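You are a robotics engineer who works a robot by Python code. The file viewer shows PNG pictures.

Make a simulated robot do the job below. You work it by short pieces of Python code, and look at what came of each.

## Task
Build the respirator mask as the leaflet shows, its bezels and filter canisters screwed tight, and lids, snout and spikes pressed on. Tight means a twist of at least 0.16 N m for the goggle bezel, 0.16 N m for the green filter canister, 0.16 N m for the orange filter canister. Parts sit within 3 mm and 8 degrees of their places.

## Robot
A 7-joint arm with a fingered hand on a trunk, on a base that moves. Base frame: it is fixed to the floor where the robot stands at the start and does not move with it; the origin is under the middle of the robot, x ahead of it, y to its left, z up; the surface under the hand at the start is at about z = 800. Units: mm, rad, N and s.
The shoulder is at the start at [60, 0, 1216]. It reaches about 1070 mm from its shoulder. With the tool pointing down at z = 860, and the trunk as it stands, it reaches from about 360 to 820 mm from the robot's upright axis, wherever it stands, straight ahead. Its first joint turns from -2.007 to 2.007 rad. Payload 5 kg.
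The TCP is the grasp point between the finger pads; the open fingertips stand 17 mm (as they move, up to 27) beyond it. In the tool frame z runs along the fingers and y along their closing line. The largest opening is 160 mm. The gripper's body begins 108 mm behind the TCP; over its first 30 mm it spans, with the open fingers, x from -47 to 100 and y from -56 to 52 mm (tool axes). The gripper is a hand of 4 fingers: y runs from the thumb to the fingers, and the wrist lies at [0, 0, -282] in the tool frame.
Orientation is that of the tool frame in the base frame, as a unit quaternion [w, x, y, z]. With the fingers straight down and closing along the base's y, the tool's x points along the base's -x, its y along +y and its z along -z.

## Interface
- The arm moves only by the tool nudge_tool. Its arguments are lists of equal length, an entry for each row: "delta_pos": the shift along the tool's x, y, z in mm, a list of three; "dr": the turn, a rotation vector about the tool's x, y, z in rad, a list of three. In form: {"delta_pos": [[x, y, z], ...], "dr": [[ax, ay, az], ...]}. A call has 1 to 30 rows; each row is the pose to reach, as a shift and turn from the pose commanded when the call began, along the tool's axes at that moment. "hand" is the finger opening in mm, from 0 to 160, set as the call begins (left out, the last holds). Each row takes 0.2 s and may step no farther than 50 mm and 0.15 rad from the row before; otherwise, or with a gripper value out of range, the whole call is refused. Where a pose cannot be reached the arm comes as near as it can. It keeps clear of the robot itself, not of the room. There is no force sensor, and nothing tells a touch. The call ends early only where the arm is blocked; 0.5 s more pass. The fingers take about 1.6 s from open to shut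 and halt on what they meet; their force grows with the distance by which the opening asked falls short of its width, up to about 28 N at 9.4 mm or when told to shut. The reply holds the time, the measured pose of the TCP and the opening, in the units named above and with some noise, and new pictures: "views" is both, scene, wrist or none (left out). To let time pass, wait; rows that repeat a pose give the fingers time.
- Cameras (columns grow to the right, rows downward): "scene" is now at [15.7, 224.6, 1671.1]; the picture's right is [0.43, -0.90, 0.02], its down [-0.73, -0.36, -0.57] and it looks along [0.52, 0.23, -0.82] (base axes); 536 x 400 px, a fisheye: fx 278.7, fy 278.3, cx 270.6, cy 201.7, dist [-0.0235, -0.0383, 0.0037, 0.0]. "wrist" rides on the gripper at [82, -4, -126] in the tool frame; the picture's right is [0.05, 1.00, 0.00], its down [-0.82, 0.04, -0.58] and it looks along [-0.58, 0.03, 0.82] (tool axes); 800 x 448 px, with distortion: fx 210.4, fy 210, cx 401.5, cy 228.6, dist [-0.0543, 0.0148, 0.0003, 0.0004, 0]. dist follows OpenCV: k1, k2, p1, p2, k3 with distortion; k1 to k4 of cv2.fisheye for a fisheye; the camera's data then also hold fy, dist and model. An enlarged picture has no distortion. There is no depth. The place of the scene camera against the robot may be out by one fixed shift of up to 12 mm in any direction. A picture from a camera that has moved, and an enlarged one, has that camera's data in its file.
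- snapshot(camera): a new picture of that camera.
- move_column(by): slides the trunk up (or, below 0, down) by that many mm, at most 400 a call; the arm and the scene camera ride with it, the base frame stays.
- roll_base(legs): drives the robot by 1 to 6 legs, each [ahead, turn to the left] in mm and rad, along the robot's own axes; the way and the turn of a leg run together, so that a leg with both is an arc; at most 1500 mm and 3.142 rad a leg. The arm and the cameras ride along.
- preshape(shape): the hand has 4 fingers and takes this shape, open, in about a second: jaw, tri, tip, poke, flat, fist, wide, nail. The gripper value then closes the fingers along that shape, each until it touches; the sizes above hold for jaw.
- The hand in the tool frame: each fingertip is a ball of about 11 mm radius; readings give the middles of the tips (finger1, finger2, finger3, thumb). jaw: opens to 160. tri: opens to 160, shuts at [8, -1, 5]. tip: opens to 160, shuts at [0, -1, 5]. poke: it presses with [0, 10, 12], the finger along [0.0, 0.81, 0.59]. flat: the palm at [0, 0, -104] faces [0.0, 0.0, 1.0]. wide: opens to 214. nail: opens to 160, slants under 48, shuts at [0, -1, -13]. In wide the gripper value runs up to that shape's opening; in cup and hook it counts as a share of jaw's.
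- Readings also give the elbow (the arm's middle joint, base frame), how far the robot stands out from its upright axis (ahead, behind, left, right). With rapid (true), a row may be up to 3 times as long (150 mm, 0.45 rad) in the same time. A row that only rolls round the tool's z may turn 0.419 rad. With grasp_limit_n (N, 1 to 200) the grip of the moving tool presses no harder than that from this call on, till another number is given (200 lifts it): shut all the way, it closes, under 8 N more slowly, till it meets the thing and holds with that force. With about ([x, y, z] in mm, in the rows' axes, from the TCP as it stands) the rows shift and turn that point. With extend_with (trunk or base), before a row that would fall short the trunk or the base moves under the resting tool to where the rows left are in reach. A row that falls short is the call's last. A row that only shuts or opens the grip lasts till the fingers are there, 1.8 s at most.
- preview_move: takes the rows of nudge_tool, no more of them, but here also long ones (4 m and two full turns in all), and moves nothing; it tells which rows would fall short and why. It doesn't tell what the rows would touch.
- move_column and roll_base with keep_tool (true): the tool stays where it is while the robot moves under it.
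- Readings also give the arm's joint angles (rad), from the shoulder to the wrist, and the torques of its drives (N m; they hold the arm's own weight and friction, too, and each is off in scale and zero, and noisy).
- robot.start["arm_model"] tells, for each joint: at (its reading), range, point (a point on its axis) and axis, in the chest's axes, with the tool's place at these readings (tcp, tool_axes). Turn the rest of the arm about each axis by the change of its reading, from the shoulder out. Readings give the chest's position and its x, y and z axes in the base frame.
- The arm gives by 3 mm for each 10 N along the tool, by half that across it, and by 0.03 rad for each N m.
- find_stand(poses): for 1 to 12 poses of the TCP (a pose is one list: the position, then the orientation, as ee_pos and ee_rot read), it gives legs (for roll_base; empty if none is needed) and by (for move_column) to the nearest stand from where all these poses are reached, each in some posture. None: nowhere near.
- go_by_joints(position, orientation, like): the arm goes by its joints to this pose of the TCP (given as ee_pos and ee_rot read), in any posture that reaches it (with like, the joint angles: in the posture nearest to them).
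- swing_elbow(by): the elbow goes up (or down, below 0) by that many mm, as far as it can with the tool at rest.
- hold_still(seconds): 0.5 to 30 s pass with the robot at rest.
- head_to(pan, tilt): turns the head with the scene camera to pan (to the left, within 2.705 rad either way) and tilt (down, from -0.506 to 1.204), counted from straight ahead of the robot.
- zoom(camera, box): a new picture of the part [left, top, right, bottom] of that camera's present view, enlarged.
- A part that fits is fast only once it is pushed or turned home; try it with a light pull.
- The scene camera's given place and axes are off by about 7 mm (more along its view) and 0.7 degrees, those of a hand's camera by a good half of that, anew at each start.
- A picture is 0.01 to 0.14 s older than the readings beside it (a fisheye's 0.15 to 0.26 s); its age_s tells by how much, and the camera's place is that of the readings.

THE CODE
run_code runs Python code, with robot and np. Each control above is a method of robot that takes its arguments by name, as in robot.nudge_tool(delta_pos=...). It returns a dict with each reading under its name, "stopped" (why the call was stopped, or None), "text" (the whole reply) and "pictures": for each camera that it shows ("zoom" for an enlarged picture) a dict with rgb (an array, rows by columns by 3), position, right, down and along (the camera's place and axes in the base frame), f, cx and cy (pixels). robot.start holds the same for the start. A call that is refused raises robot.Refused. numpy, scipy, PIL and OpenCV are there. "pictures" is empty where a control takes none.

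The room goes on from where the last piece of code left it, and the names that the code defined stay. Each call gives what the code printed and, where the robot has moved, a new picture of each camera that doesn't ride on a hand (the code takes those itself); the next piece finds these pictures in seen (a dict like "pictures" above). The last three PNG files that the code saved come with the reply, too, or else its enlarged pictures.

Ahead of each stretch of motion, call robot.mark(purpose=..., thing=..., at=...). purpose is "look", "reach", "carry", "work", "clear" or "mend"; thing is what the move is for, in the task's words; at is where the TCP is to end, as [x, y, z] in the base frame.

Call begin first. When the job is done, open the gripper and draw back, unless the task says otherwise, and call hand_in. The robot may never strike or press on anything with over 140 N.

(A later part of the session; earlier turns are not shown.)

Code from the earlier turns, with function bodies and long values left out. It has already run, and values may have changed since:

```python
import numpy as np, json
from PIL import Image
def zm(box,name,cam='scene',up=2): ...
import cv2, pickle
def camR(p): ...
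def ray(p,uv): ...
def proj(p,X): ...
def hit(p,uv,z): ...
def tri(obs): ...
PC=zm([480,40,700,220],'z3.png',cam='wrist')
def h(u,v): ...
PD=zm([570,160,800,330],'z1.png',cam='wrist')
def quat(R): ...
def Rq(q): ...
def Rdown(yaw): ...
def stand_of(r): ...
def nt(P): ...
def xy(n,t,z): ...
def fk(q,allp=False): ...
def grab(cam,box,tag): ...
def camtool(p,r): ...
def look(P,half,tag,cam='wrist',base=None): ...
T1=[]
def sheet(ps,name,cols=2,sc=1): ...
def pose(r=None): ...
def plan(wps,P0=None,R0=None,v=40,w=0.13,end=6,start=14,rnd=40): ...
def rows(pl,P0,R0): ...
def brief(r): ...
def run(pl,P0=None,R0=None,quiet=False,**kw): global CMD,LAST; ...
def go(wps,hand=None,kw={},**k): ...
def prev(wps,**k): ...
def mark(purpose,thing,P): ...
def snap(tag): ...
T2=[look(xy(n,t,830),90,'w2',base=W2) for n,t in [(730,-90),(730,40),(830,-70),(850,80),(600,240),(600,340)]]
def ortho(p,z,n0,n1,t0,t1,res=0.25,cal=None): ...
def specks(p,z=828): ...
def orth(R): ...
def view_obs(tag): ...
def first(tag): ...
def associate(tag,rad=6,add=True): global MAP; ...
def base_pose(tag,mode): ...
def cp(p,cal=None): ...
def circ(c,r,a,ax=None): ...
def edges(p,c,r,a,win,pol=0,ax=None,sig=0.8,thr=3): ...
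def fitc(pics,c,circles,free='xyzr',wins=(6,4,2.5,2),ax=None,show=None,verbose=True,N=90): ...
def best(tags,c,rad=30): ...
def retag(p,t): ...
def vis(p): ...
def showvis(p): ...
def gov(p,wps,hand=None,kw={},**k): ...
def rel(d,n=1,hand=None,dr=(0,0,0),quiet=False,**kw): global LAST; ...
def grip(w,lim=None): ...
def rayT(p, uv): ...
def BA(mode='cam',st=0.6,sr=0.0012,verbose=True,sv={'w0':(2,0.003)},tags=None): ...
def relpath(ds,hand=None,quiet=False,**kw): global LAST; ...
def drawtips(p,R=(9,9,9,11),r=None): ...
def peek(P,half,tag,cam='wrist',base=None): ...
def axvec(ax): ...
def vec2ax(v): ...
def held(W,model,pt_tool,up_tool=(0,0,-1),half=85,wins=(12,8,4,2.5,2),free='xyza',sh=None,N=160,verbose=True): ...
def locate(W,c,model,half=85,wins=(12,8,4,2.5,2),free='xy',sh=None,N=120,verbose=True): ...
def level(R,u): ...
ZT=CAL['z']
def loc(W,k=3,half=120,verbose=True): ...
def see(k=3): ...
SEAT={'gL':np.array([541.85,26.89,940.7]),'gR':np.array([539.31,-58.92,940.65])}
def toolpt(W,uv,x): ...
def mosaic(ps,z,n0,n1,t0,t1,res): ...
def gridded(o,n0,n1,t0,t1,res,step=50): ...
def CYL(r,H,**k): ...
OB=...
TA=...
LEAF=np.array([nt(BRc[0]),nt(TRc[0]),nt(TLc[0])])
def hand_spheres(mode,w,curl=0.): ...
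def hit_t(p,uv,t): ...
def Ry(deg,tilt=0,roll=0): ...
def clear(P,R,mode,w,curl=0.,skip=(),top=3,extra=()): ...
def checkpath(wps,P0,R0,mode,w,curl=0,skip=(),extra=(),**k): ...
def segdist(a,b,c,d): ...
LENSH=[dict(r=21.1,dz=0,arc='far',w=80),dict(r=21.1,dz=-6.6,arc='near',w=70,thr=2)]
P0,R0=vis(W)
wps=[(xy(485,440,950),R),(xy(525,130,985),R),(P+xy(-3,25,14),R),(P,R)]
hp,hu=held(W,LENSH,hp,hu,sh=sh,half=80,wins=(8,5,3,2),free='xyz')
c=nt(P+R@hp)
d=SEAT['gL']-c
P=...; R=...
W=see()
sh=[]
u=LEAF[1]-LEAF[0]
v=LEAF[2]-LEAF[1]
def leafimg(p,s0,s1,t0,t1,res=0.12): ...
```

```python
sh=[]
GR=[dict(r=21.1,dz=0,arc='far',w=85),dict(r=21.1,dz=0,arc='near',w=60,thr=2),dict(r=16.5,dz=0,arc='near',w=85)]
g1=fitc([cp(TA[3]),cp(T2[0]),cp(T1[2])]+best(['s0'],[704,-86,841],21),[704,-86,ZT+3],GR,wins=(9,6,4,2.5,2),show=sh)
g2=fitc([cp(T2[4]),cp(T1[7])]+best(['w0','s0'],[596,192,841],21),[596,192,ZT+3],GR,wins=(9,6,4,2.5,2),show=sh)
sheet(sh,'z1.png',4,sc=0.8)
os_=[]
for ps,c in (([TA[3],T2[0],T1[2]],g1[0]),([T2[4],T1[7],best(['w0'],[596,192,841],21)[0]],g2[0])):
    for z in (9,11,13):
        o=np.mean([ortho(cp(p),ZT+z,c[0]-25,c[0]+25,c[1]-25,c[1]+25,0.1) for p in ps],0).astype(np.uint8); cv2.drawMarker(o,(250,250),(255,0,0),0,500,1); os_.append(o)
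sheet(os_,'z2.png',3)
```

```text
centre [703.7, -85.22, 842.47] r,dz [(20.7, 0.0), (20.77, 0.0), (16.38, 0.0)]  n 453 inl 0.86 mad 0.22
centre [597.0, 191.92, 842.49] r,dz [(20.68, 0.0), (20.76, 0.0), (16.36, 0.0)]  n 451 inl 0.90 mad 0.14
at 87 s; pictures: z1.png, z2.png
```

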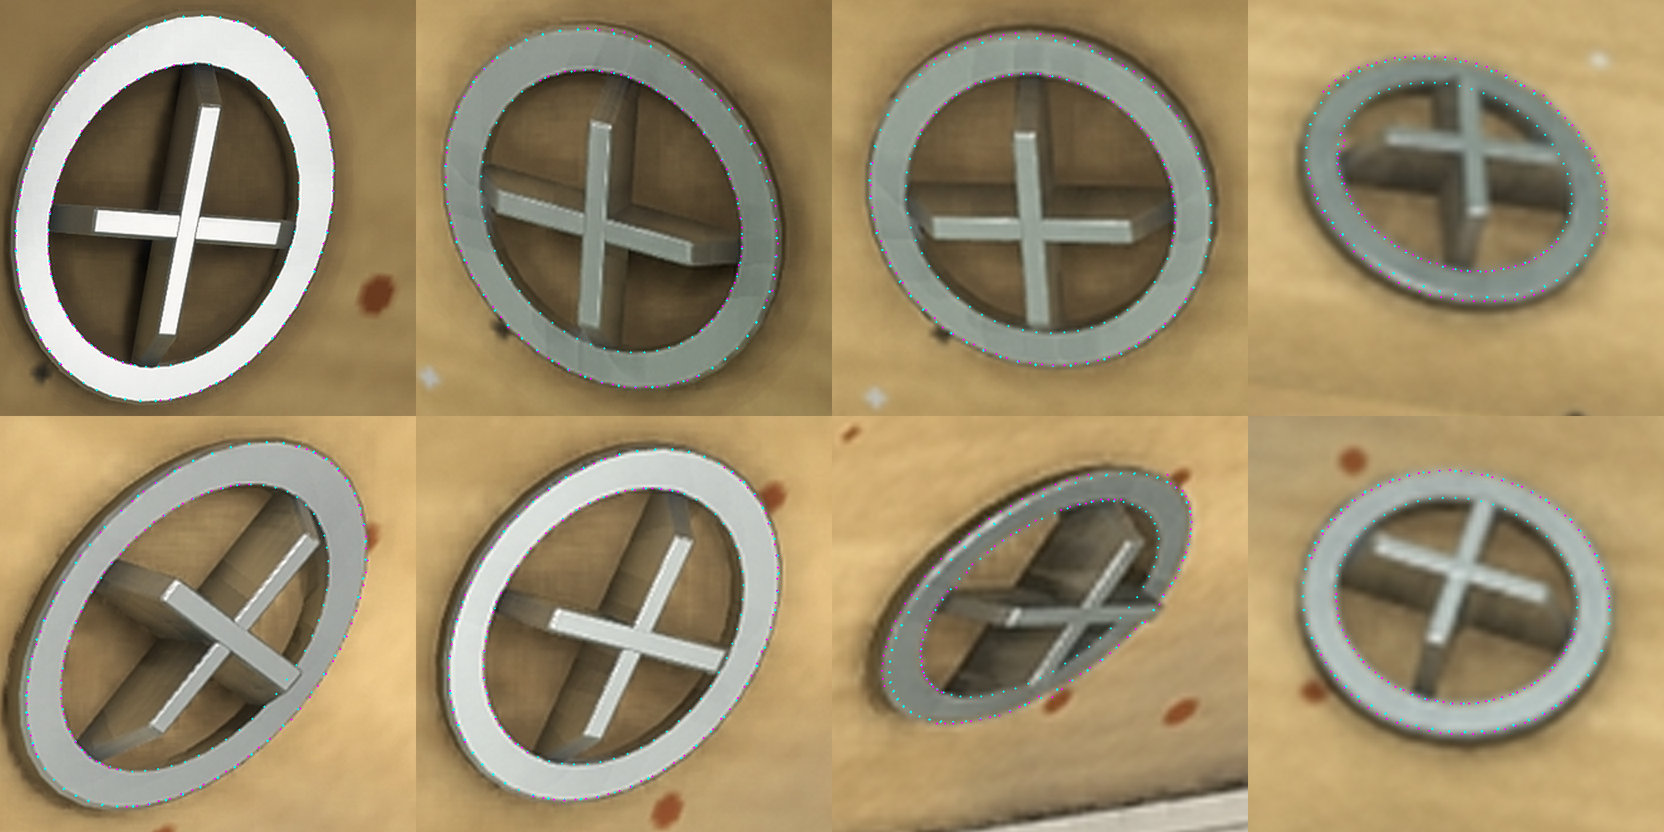

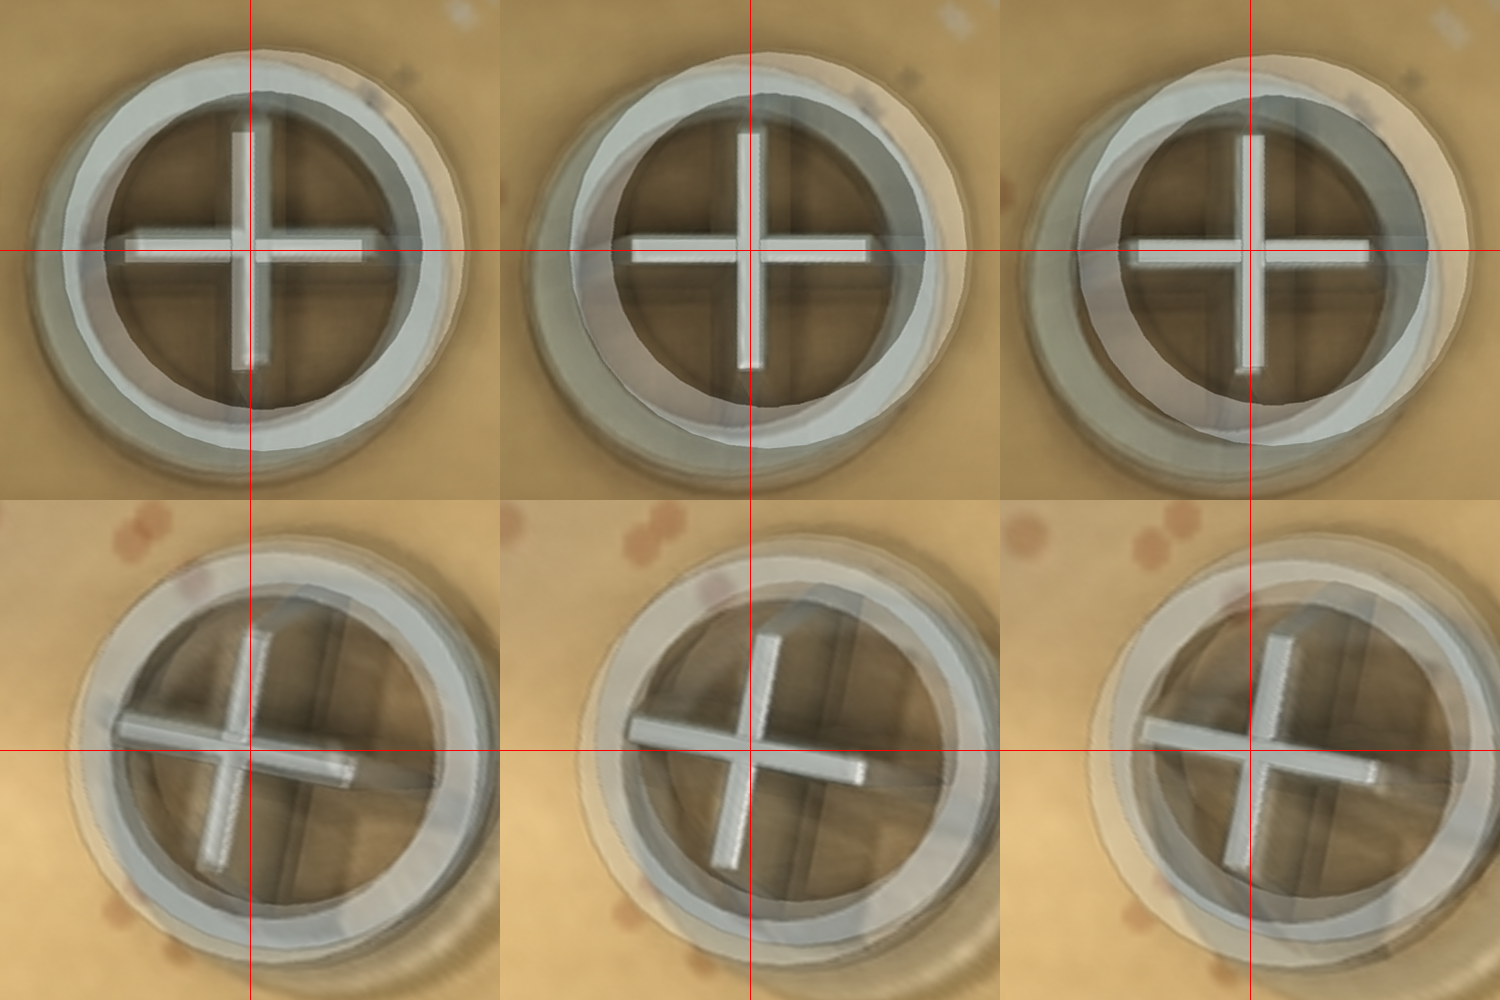

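```python
OB['gr1'][:2]=g1[0][:2]; OB['gr2'][:2]=g2[0][:2]
def search(c,zn,yaws,tilts,rolls,mode,wo,wc,skip,zt=0.5,top=8,y0=-1.2):
    res=[]
    for y in yaws:
        for tl in tilts:
            for ro in rolls:
                R=Ry(y,tl,ro); P=xy(c[0],c[1],zn)-R@np.array([0,y0,zt])
                a=clear(P,R,mode,wo,0,skip=skip,top=1)+clear(P,R,mode,wc,0.45,skip=skip+('table',),top=1)+clear(P+[0,0,10],R,mode,wc,1,skip=skip+('table',),top=1)
                res.append((min(x[1] for x in a)-0.1*(abs(tl)+abs(ro)),y,tl,ro,a))
    for r_ in sorted(res,key=lambda x:-x[0])[:top]: print(r_[1:])
search(g1[0],ZT+6,(45,-45,-135,-225),(-6,0,6),(-4,0,4,8),'nail',20,8,('gr1',))
print()
search(g2[0],ZT+6,(34,-56,-146,-236),(-8,0,8),(0,4,8,12),'nail',20,8,('gr2',))
```

```text
(-135, 6, 0, [('sparenail/tray', 3.8), ('thumb/board', 7.4), ('thumb/board', 14.8)])
(-135, 0, 0, [('sparenail/tray', 2.5), ('thumb/board', 6.3), ('thumb/board', 14.0)])
(-135, 0, -4, [('sparenail/tray', 2.0), ('thumb/board', 9.0), ('thumb/board', 16.8)])
(-135, -6, 0, [('sparenail/tray', 1.5), ('thumb/board', 5.1), ('thumb/board', 13.0)])
(-135, 6, 4, [('thumb/board', 1.4), ('thumb/board', 4.8), ('thumb/board', 11.8)])
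(-135, 0, 4, [('thumb/board', 0.5), ('thumb/board', 3.8), ('thumb/board', 11.1)])
(-45, 6, 4, [('thumb/board', 0.8), ('thumb/board', 3.9), ('spare/valveh', 0.5)])
(-45, -6, 8, [('thumb/board', 0.3), ('thumb/board', 4.0), ('spare/valveh', 0.9)])

(34, 8, 8, [('thumb/board', 5.9), ('thumb/board', 8.9), ('spare/bez1', 7.0)])
(-146, 0, 12, [('spare/leaflet', 7.9), ('spare/leaflet', 4.9), ('spare/leaflet', 4.1)])
(34, 0, 8, [('thumb/board', 7.3), ('spare/bez1', 4.9), ('spare/bez1', 3.3)])
(34, -8, 12, [('thumb/board', 4.4), ('thumb/leaflet', 5.0), ('spare/bez1', 5.9)])
(34, 0, 12, [('thumb/board', 3.4), ('thumb/leaflet', 6.7), ('spare/bez1', 9.8)])
(-146, -8, 12, [('thumb/bez2', 12.9), ('spare/board', 7.7), ('spare/board', 4.0)])
(-146, 0, 8, [('spare/leaflet', 7.5), ('spare/board', 4.5), ('spare/board', 1.7)])
(34, 8, 12, [('thumb/board', 2.2), ('thumb/board', 5.4), ('thumb/leaflet', 12.8)])
at 87 s; pictures: none, as the robot has not moved
```

```python
Rg=Ry(-135,3,0); Pg=xy(g1[0][0],g1[0][1],ZT+6)-Rg@np.array([0,-1.5,0.5])
P0,R0=vis(W)
wps=[(P0+[0,0,35],None),(xy(660,-60,965),Ry(-125)),(Pg+[0,0,60],Rg),(Pg+[0,0,16],Rg)]
checkpath(wps,P0,R0,'nail',30,0,skip=('gL','gLb'))
mark('reach','lens grille',Pg)
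gov(W,wps,hand=22,v=42,start=10,end=5)
W=see(); sh=[]
GR=[dict(r=20.72,dz=0,arc='far',w=85),dict(r=20.76,dz=0,arc='near',w=60,thr=2),dict(r=16.37,dz=0,arc='near',w=85)]
c=locate(W,g1[0],GR,half=80,wins=(6,4,3,2),sh=sh)
sheet([drawtips(peek(pose()[0]+[0,0,-8],90,W['tag'],base=W),R=(10.5,10.5,10.5,12.3)),W],'z1.png',1,sc=2)
```

```text
12 rows; least: [(10, [705.0, -86.0, 867.0], ('sparenail/tray', 2.9)), (11, [705.0, -86.0, 861.0], ('sparenail/tray', 2.9)), (9, [705.0, -86.0, 877.0], ('spare/tray', 5.8))]
t 90.0 ntz [704.1 -85.1 860.7] yaw -135.2 zax [ -38.  -28. -999.] grip 22.3 tips [[30.7, 124.8, -15.6], [-0.3, 21.0, -11.9], [-29.6, 122.9, -12.8], [0.8, -24.9, -14.1]] 
   q [0.195, 0.948, -0.387, 1.557, 0.185, 0.857, -0.213] tau [-1.09, -33.57, -3.33, -6.62, -0.09, -0.16, -0.07] trunk [-825.0, 165.0] stopped None
loc 9 specks, good 9 shift [-1.8 -1.  -0.1] [-0.5 -1.5  0. ] sd [0.1, 0.1, 0.04]
vis ntz [704.4 -85.4 861.2] yaw -135.0 zax [ -37.  -27. -999.]
centre [703.64, -85.44, 842.47] r,dz [(20.72, 0.0), (20.76, 0.0), (16.37, 0.0)]  n 144 inl 0.91 mad 0.21
at 90 s; pictures: scene, z1.png
```

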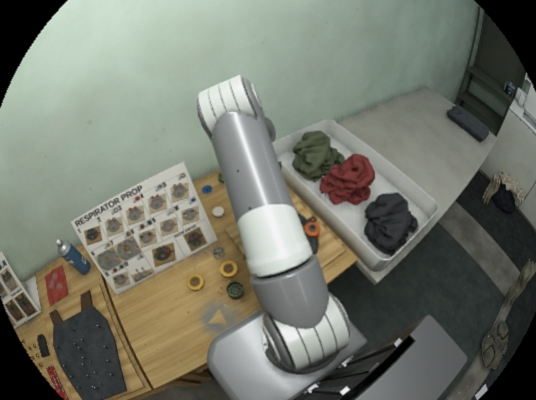

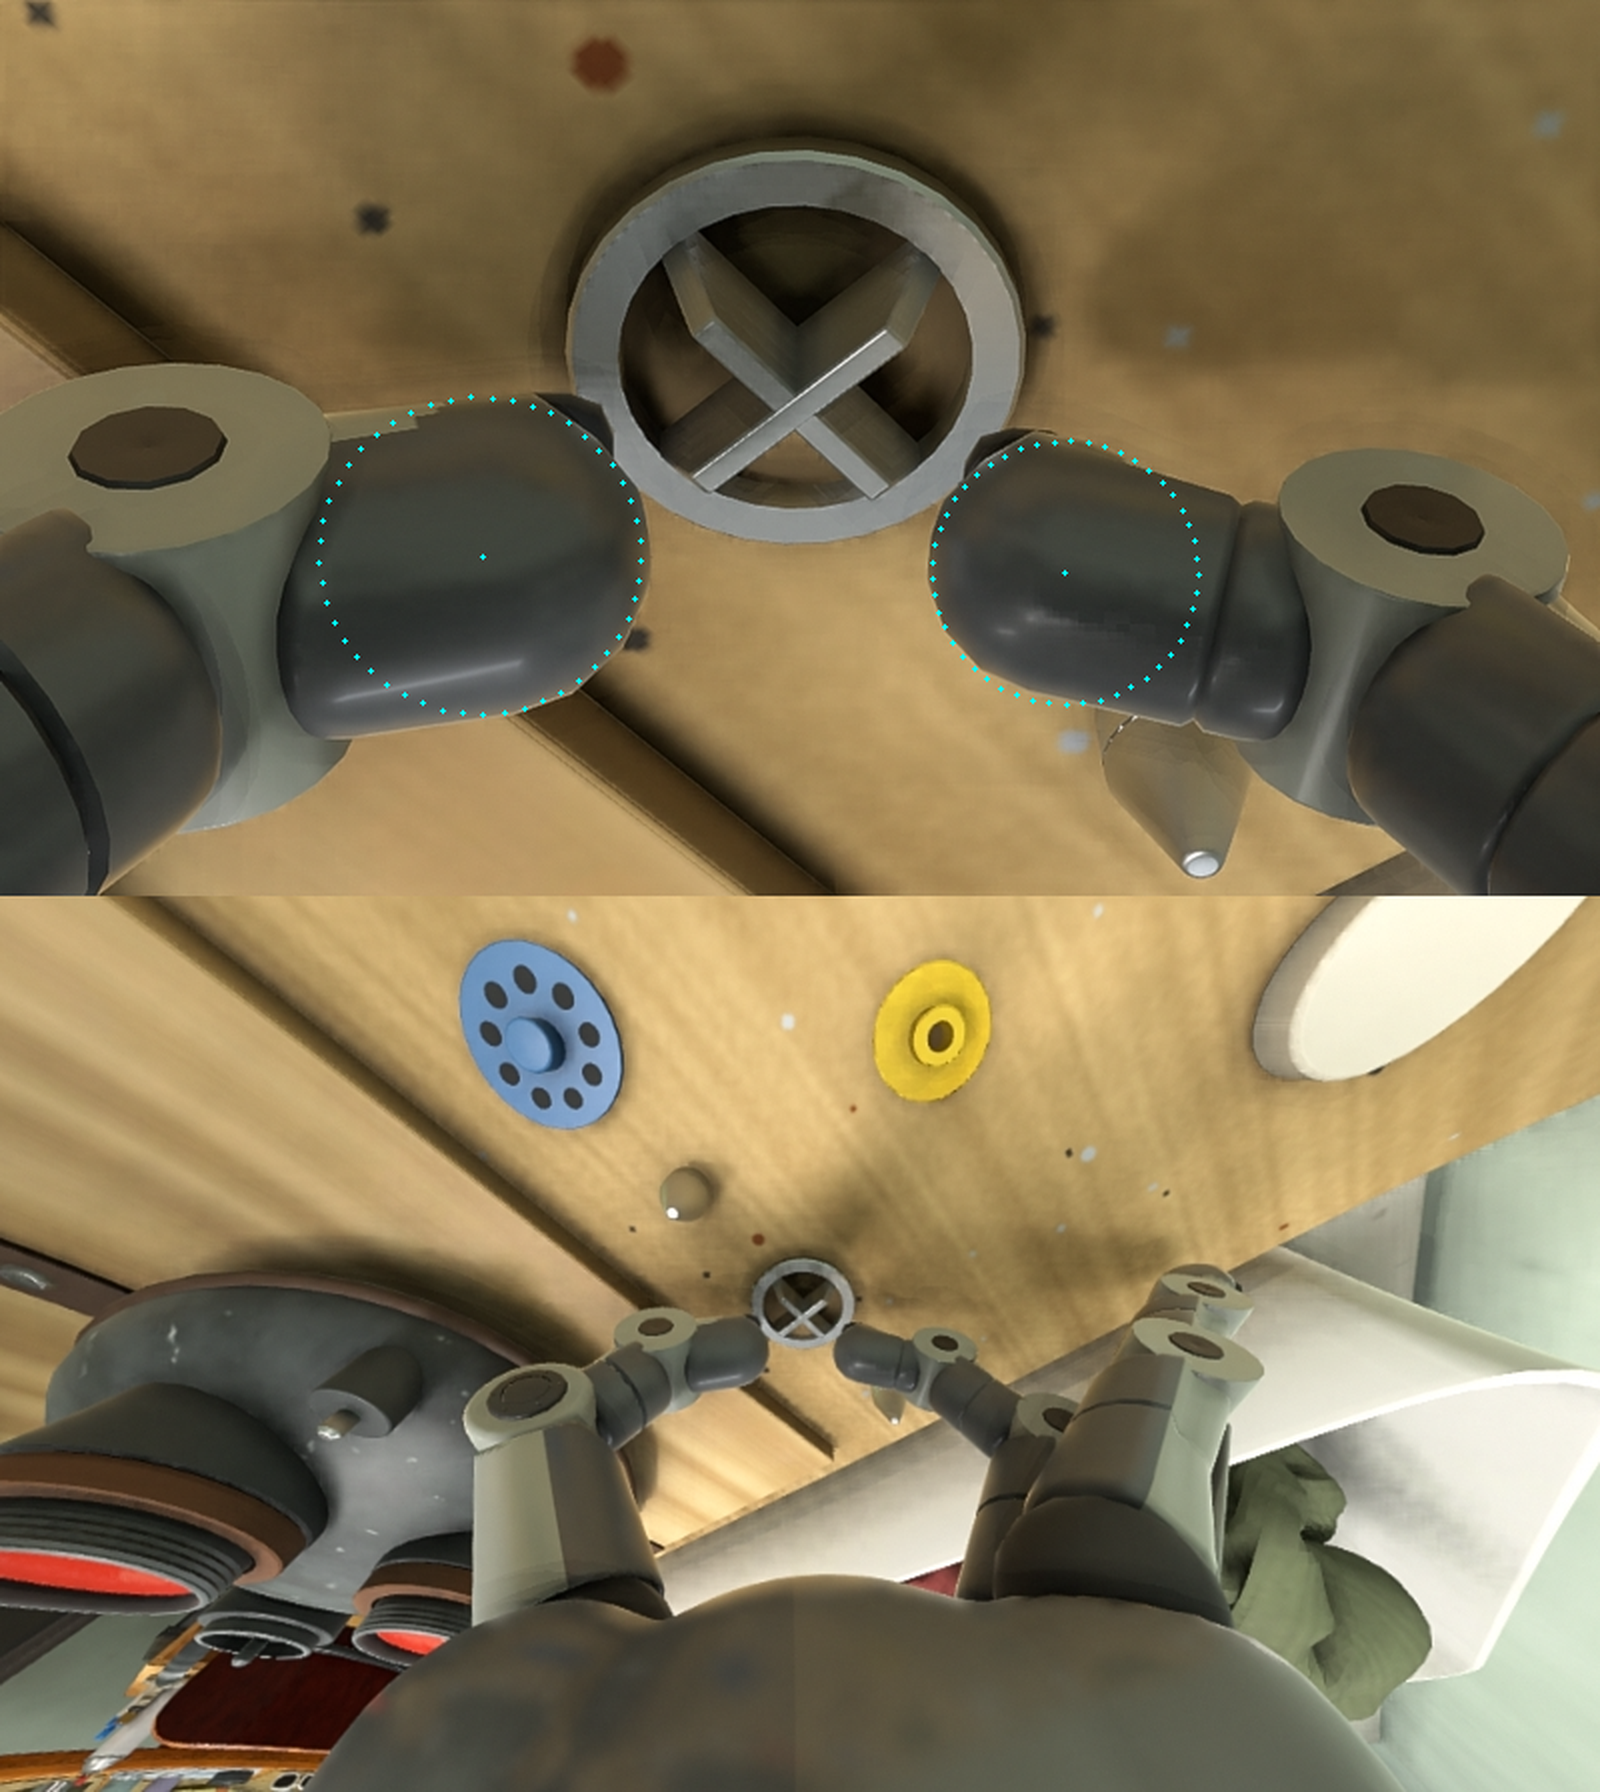

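```python
tagD=W['tag']; TD=[look(xy(*c),half,tagD,base=W) for c,half in [((604,7,903),67),((792,-43,843),67),((706,-25,850),67),((708,31,842),80),((704,-148,850),67)]]
Pg=xy(c[0],c[1],ZT+5.0)-Rg@np.array([0,-1.2,0.5])
gov(W,[(Pg,Rg)],v=7,start=4,end=2)
grip(0,6)
mark('carry','lens grille',xy(539,-59,941))
relpath([(0,0,4),(0,0,11),(0,0,20),(0,1,28)])
W=see(0); sh=[]
GRH=[dict(r=20.72,dz=0,arc='far',w=60),dict(r=20.9,dz=-3.6,arc='near',w=60,thr=2),dict(r=16.37,dz=0,arc='near',w=60)]
hp,hu=held(W,GRH,[0,-1.2,1.6],Rg.T@[0,0,1],sh=sh,half=80,wins=(14,8,5,3,2),free='xyza',N=200)
sheet([peek(pose()[0],80,W['tag'],base=W)],'z1.png',1,sc=2); sheet(sh+TD[:1],'z2.png',2)
```

```text
t 91.3 ntz [702.  -86.4 843.4] yaw -135.1 zax [ -35.  -40. -999.] grip 22.3 tips [[30.7, 124.8, -15.6], [-0.3, 21.0, -11.9], [-29.6, 122.9, -12.8], [0.8, -24.9, -14.1]] 
   q [0.195, 0.977, -0.38, 1.557, 0.202, 0.813, -0.201] tau [-0.93, -32.82, -3.37, -6.89, -0.11, -0.24, -0.05] trunk [-825.0, 165.0] stopped None
t 92.4 ntz [701.9 -86.4 843.3] yaw -135.1 zax [ -35.  -40. -999.] grip 10.7 tips [[30.3, 121.4, -12.2], [0.0, 15.3, -12.6], [-29.5, 116.8, -7.9], [0.0, -19.6, -13.0]] 
   q [0.195, 0.977, -0.38, 1.557, 0.202, 0.813, -0.201] tau [-1.05, -32.8, -3.23, -6.83, -0.15, -0.14, -0.07] trunk [-825.0, 165.0] stopped None
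t 93.7 ntz [704.5 -85.3 871.3] yaw -135.1 zax [ -35.  -42. -999.] grip 9.9 tips [[29.5, 109.5, -2.3], [0.0, 15.3, -12.6], [-29.4, 111.8, -3.9], [0.0, -19.6, -13.0]] 
   q [0.164, 0.934, -0.424, 1.569, 0.202, 0.867, -0.225] tau [-1.06, -32.64, -3.89, -7.35, -0.27, -0.03, -0.07] trunk [-825.0, 165.0] stopped None
vis ntz [707.8 -86.  871.4] yaw -135.0 zax [ -35.  -40. -999.]
centre [708.0, -84.35, 872.78] r,dz [(20.72, 0.0), (20.9, -3.6), (16.37, 0.0)] tilt deg [-0.7 -0.7] n 160 inl 0.89 mad 0.30
   in tool [1.21, -0.98, -1.44] up [-0.07, 0.003, -0.998]
at 94 s; pictures: scene, z1.png, z2.png
```

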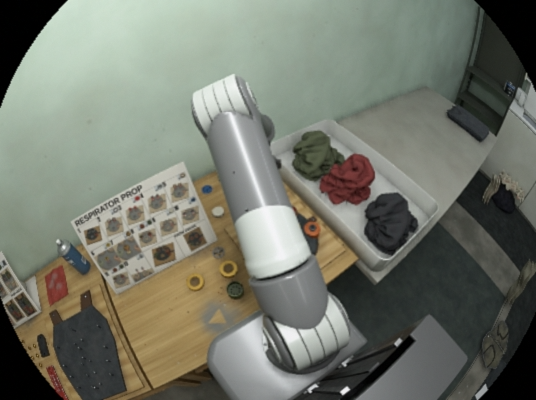

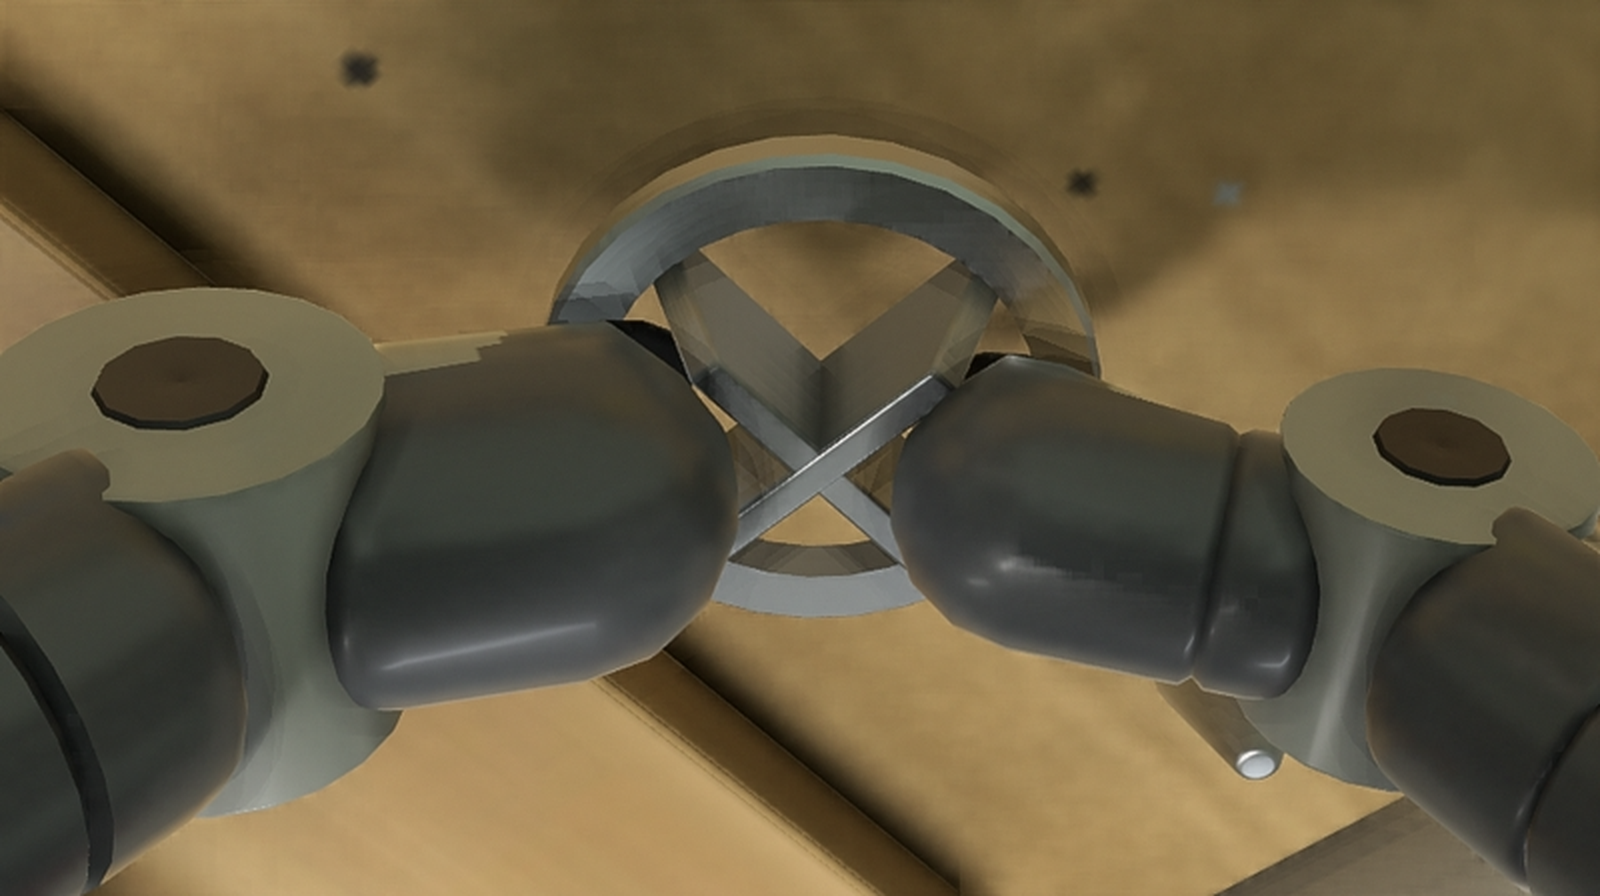

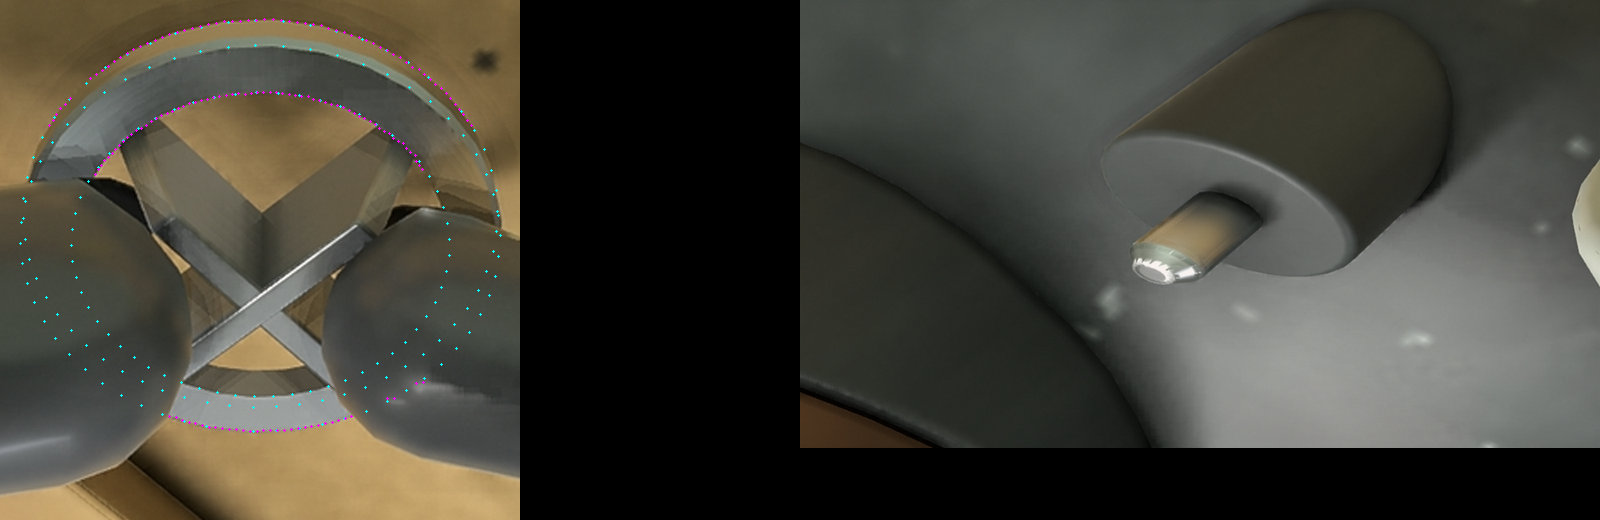

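```python
GRH=[dict(r=20.72,dz=0,arc='far',w=25),dict(r=20.72,dz=0,arc='near',w=60,thr=2),dict(r=16.37,dz=0,arc='near',w=60),dict(r=16.37,dz=0,arc='far',w=22,thr=2)]
sh=[]
hp,hu=held(W,GRH,[0.4,-1,-0.1],Rg.T@[0,0,1],sh=sh,half=67,wins=(3,2,1.5),free='xyz',N=300)
OB.pop('gr1')
R=Ry(-136.7,3,0); P=xy(*(SEAT['gR']+[0,0,4+3.5]))-R@hp
P0,R0=vis(W)
wps=[(xy(690,-82,955),R),(P+xy(50,-7,22),R),(P,R)]
checkpath(wps,P0,R0,'nail',10,0.6,skip=('gR',))
gov(W,wps,v=38,start=10,end=3)
W=see()
hp,hu=held(W,GRH,hp,hu,sh=sh,half=67,wins=(4,3,2),free='xyz',N=300)
sheet([peek(pose()[0],80,W['tag'],base=W)],'z1.png',1,sc=2); sheet(sh,'z2.png',2)
```

```text
centre [707.19, -85.31, 871.11] r,dz [(20.72, 0.0), (20.72, 0.0), (16.37, 0.0), (16.37, 0.0)]  n 264 inl 0.98 mad 0.31
   in tool [0.05, -0.88, 0.29] up [-0.052, -0.0, -0.999]
10 rows; least: [(0, [705.0, -85.0, 884.0], ('sparenail/tray', 15.3)), (9, [540.0, -60.0, 948.0], ('thumbnail/gRb', 17.7)), (8, [545.0, -60.0, 951.0], ('thumbnail/gRb', 19.8))]
t 96.6 ntz [535.7 -58.7 949.5] yaw -136.8 zax [ -42.  -39. -998.] grip 9.9 tips [[29.9, 109.6, -4.2], [0.0, 15.3, -12.6], [-29.8, 110.1, -2.7], [0.0, -19.6, -13.0]] 
   q [0.143, 0.52, -0.511, 2.122, 0.166, 0.693, -0.278] tau [-1.5, -23.38, -2.59, -6.35, -0.25, -0.04, -0.02] trunk [-825.0, 165.0] stopped None
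loc 10 specks, good 10 shift [-0.4  0.1 -0.4] [ 0.4  0.7 -1.4] sd [0.17, 0.21, 0.04]
vis ntz [537.  -58.6 948.7] yaw -136.6 zax [ -43.  -37. -998.]
centre [536.53, -57.79, 948.67] r,dz [(20.72, 0.0), (20.72, 0.0), (16.37, 0.0), (16.37, 0.0)]  n 272 inl 0.91 mad 0.26
   in tool [0.2, -0.91, 0.03] up [-0.052, -0.0, -0.999]
at 97 s; pictures: scene, z1.png, z2.png
```

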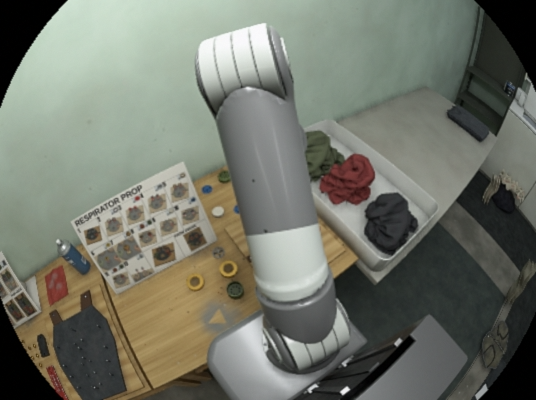

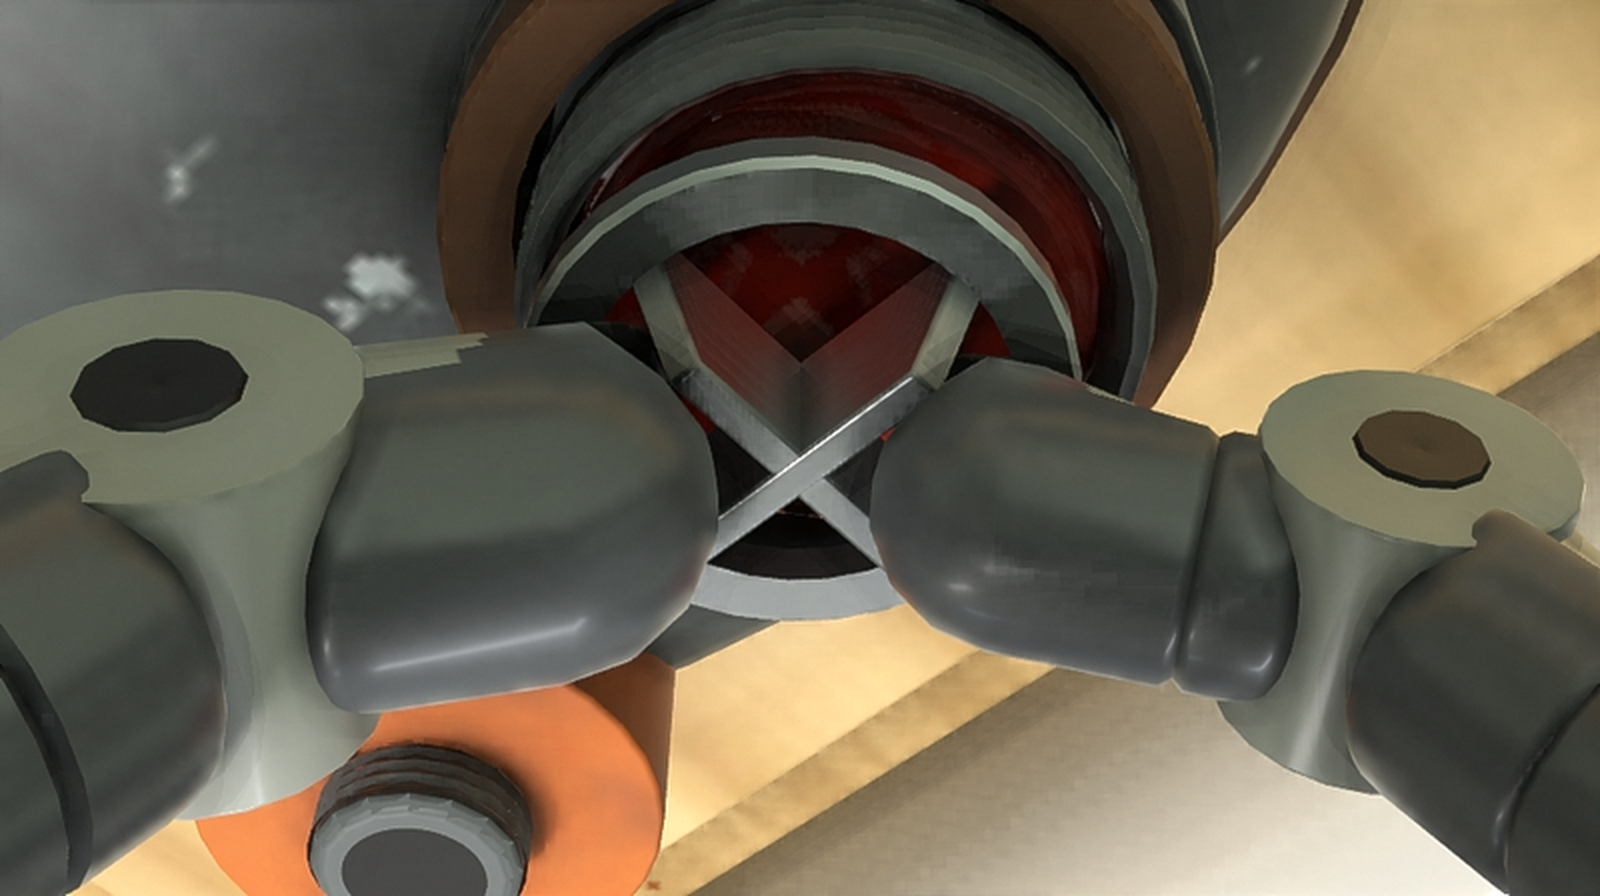

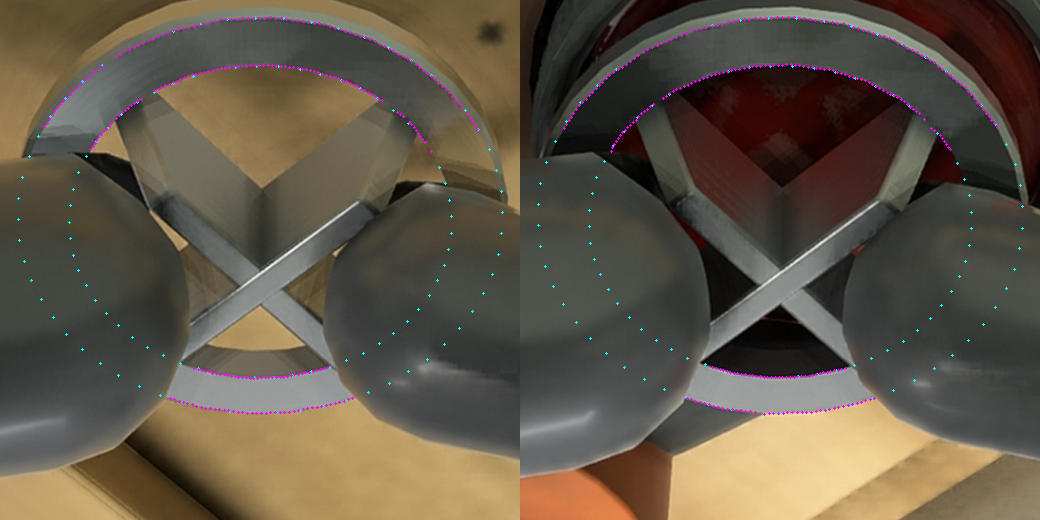

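```python
def where(W=None,hp_=None):
    P,R=vis(W or globals()['W']); return nt(P+R@(hp if hp_ is None else hp_))
def step(target,fr=((0.7,0.5),(1,1)),k=3):
    """move the held point to target (n,t,z); fr = (share of the side way, share of the way down) per row"""
    global W
    d=np.array(target)-where(); relpath([d*[a,a,b] for a,b in fr]); W=see(k); c=where(); print('   held point',np.round(c,2).tolist(),'off',np.round(c-target,2).tolist()); return c-target
hp=np.array([0.1,-0.9,0.2])
e=step(SEAT['gR']+[0,0,5.3])
if np.hypot(*e[:2])<1.6:
    e=step(SEAT['gR']+[0,0,-0.3],((1,0.25),(1,0.65),(1,1)))
sheet([peek(pose()[0],80,W['tag'],base=W)],'z1.png',1,sc=2)
```

```text
t 97.3 ntz [537.  -59.2 947.5] yaw -136.8 zax [ -44.  -40. -998.] grip 9.9 tips [[29.9, 109.6, -4.2], [0.0, 15.3, -12.6], [-29.8, 110.1, -2.7], [0.0, -19.6, -13.0]] 
   q [0.145, 0.527, -0.508, 2.115, 0.169, 0.691, -0.278] tau [-0.74, -23.67, -2.07, -6.06, -0.11, -0.19, -0.11] trunk [-825.0, 165.0] stopped None
loc 11 specks, good 11 shift [-0.3 -0.2 -0.3] [-0.8  0.5  0.1] sd [0.17, 0.21, 0.04]
vis ntz [538.8 -59.2 946.9] yaw -136.7 zax [ -43.  -36. -998.]
   held point [538.2, -58.48, 946.65] off [-1.11, 0.44, 0.7]
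t 98.3 ntz [538.2 -62.  940.9] yaw -136.8 zax [ -42.  -39. -998.] grip 9.9 tips [[29.9, 109.6, -4.2], [0.0, 15.3, -12.6], [-29.8, 110.1, -2.7], [0.0, -19.6, -13.0]] 
   q [0.155, 0.545, -0.497, 2.108, 0.182, 0.681, -0.284] tau [-0.56, -22.15, -2.09, -6.05, -0.15, -0.42, -0.09] trunk [-825.0, 165.0] stopped None
loc 11 specks, good 11 shift [-0.7  1.1 -0.7] [-0.9 -0.7 -0.1] sd [0.16, 0.19, 0.04]
vis ntz [540.3 -61.1 941.1] yaw -136.7 zax [ -43.  -37. -998.]
   held point [539.7, -60.38, 940.86] off [0.39, -1.46, 0.51]
at 98 s; pictures: scene, z1.png
```

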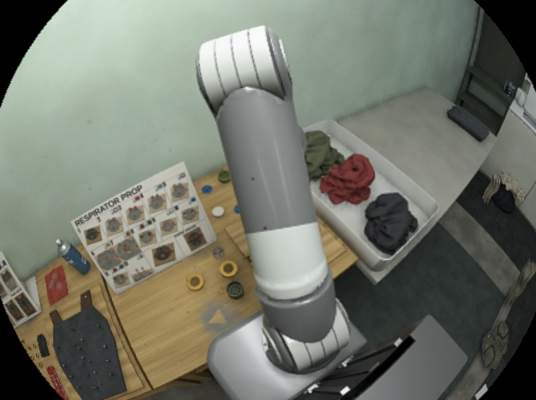

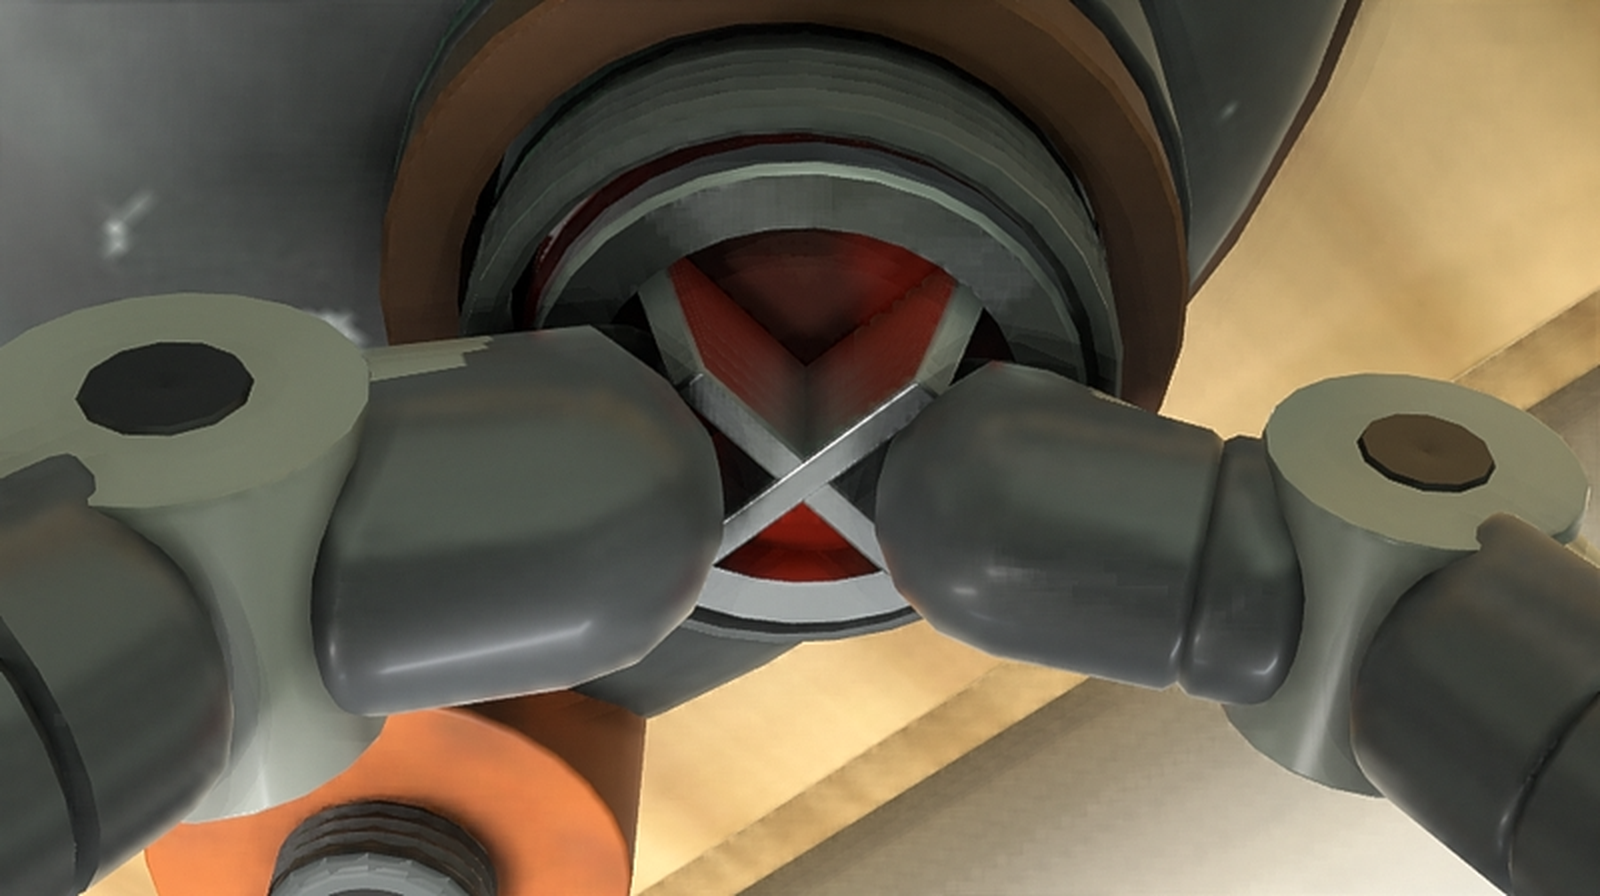

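```python
mark('clear','lens grille',xy(540,-60,975))
grip(19,200)
Rg=Ry(34,7,7.5); Pg=xy(g2[0][0],g2[0][1],ZT+6)-Rg@np.array([0,-1.2,0.5])
P0,R0=vis(W)
wps=[(P0+[0,0,40],None),(xy(540,60,1000),Ry(-50)),(xy(570,180,950),Ry(25,5,5)),(Pg+xy(-6,0,50),Rg),(Pg+[0,0,15],Rg)]
checkpath(wps,P0,R0,'nail',20,0,skip=('gR','gRb'),w=0.145); prev(wps)
mark('reach','second lens grille',Pg)
gov(W,wps,v=42,start=10,end=5,w=0.145)
W=see(); sh=[]
c=locate(W,g2[0],GR,half=80,wins=(6,4,3,2),sh=sh)
sheet([peek(pose()[0]+[0,0,-8],90,W['tag'],base=W),W],'z1.png',1,sc=2)
ps=peek(xy(540,-15,930),24,'s1',cam='scene'); Image.fromarray(ps['rgb']).resize((1072,1072),Image.LANCZOS).save('z2.png')
```

```text
t 99.5 ntz [538.6 -62.2 940.9] yaw -136.8 zax [ -42.  -39. -998.] grip 18.4 tips [[29.9, 109.6, -4.2], [0.7, 18.9, -12.0], [-30.7, 106.3, 0.0], [0.5, -24.6, -14.5]] 
   q [0.157, 0.545, -0.497, 2.108, 0.183, 0.679, -0.284] tau [-1.25, -23.81, -2.29, -5.88, -0.13, -0.19, -0.05] trunk [-825.0, 165.0] stopped None
Traceback (most recent call last):
  File "code72", line 7, in <module>
    checkpath(wps,P0,R0,'nail',20,0,skip=('gR','gRb'),w=0.145); prev(wps)
    ~~~~~~~~~^^^^^^^^^^^^^^^^^^^^^^^^^^^^^^^^^^^^^^^^^^^^^^^^^
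TypeError: checkpath() got multiple values for argument 'w'
at 100 s; pictures: scene
```

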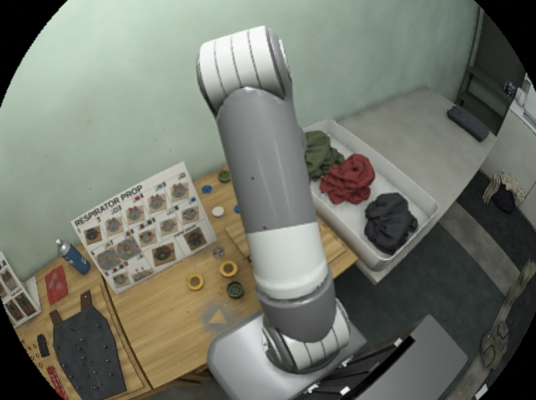

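```python
checkpath(wps,P0,R0,'nail',20,0,skip=('gR','gRb'))
P0m,R0m=pose(); pl=plan(wps,P0,R0,v=42,start=10,end=5,w=0.145); print(len(pl))
print(robot.preview_move(**rows([pl[int(i)] for i in np.linspace(0,len(pl)-1,min(30,len(pl)))],P0,R0))['text'])
```

```text
29 rows; least: [(28, [596.0, 193.0, 860.0], ('thumbnail/gr2', 6.1)), (27, [595.0, 193.0, 866.0], ('thumbnail/gr2', 11.9)), (26, [594.0, 193.0, 876.0], ('thumbnail/gr2', 22.3))]
27
every row is in reach
fingertips at the last pose, as now bent (base frame): [[417.0, 394.0, 873.0], [507.0, 358.0, 873.0], [459.0, 438.0, 876.0], [540.0, 331.0, 870.0]]
at 100 s; pictures: scene
```

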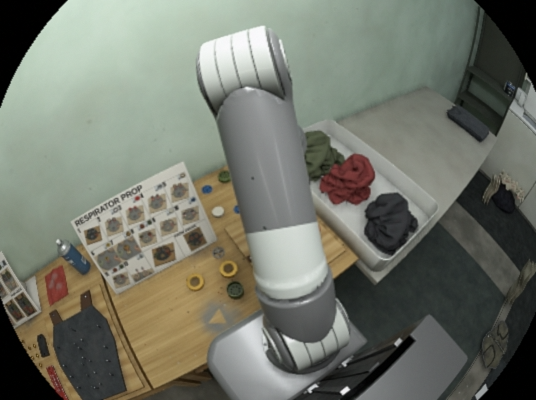

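```python
mark('reach','second lens grille',Pg)
gov(W,wps,v=42,start=10,end=5,w=0.145)
W=see(); sh=[]
c=locate(W,g2[0],GR,half=80,wins=(6,4,3,2),sh=sh)
sheet([peek(pose()[0]+[0,0,-8],90,W['tag'],base=W),W],'z1.png',1,sc=2)
ps=peek(xy(540,-15,930),24,'s1',cam='scene'); Image.fromarray(ps['rgb']).resize((1072,1072),Image.LANCZOS).save('z2.png')
```

```text
t 105.4 ntz [595.9 193.4 860.6] yaw 34.6 zax [  28.  174. -984.] grip 19.6 tips [[30.2, 124.2, -15.0], [-0.5, 20.7, -11.1], [-29.1, 123.4, -14.4], [0.0, -21.9, -13.7]] 
   q [0.389, 0.661, 0.279, 2.211, -0.063, 0.342, -2.471] tau [-1.4, -23.64, 3.48, -3.64, 0.05, 0.05, -0.01] trunk [-825.0, 165.0] stopped None
loc 21 specks, good 21 shift [ 0.4 -1.4  0.5] [ 0.8  0.1 -0.4] sd [0.04, 0.04, 0.03]
vis ntz [596.4 193.4 859.8] yaw 34.8 zax [  28.  173. -984.]
centre [597.09, 192.03, 842.49] r,dz [(20.72, 0.0), (20.76, 0.0), (16.37, 0.0)]  n 134 inl 0.91 mad 0.23
at 105 s; pictures: scene, z1.png, z2.png
```

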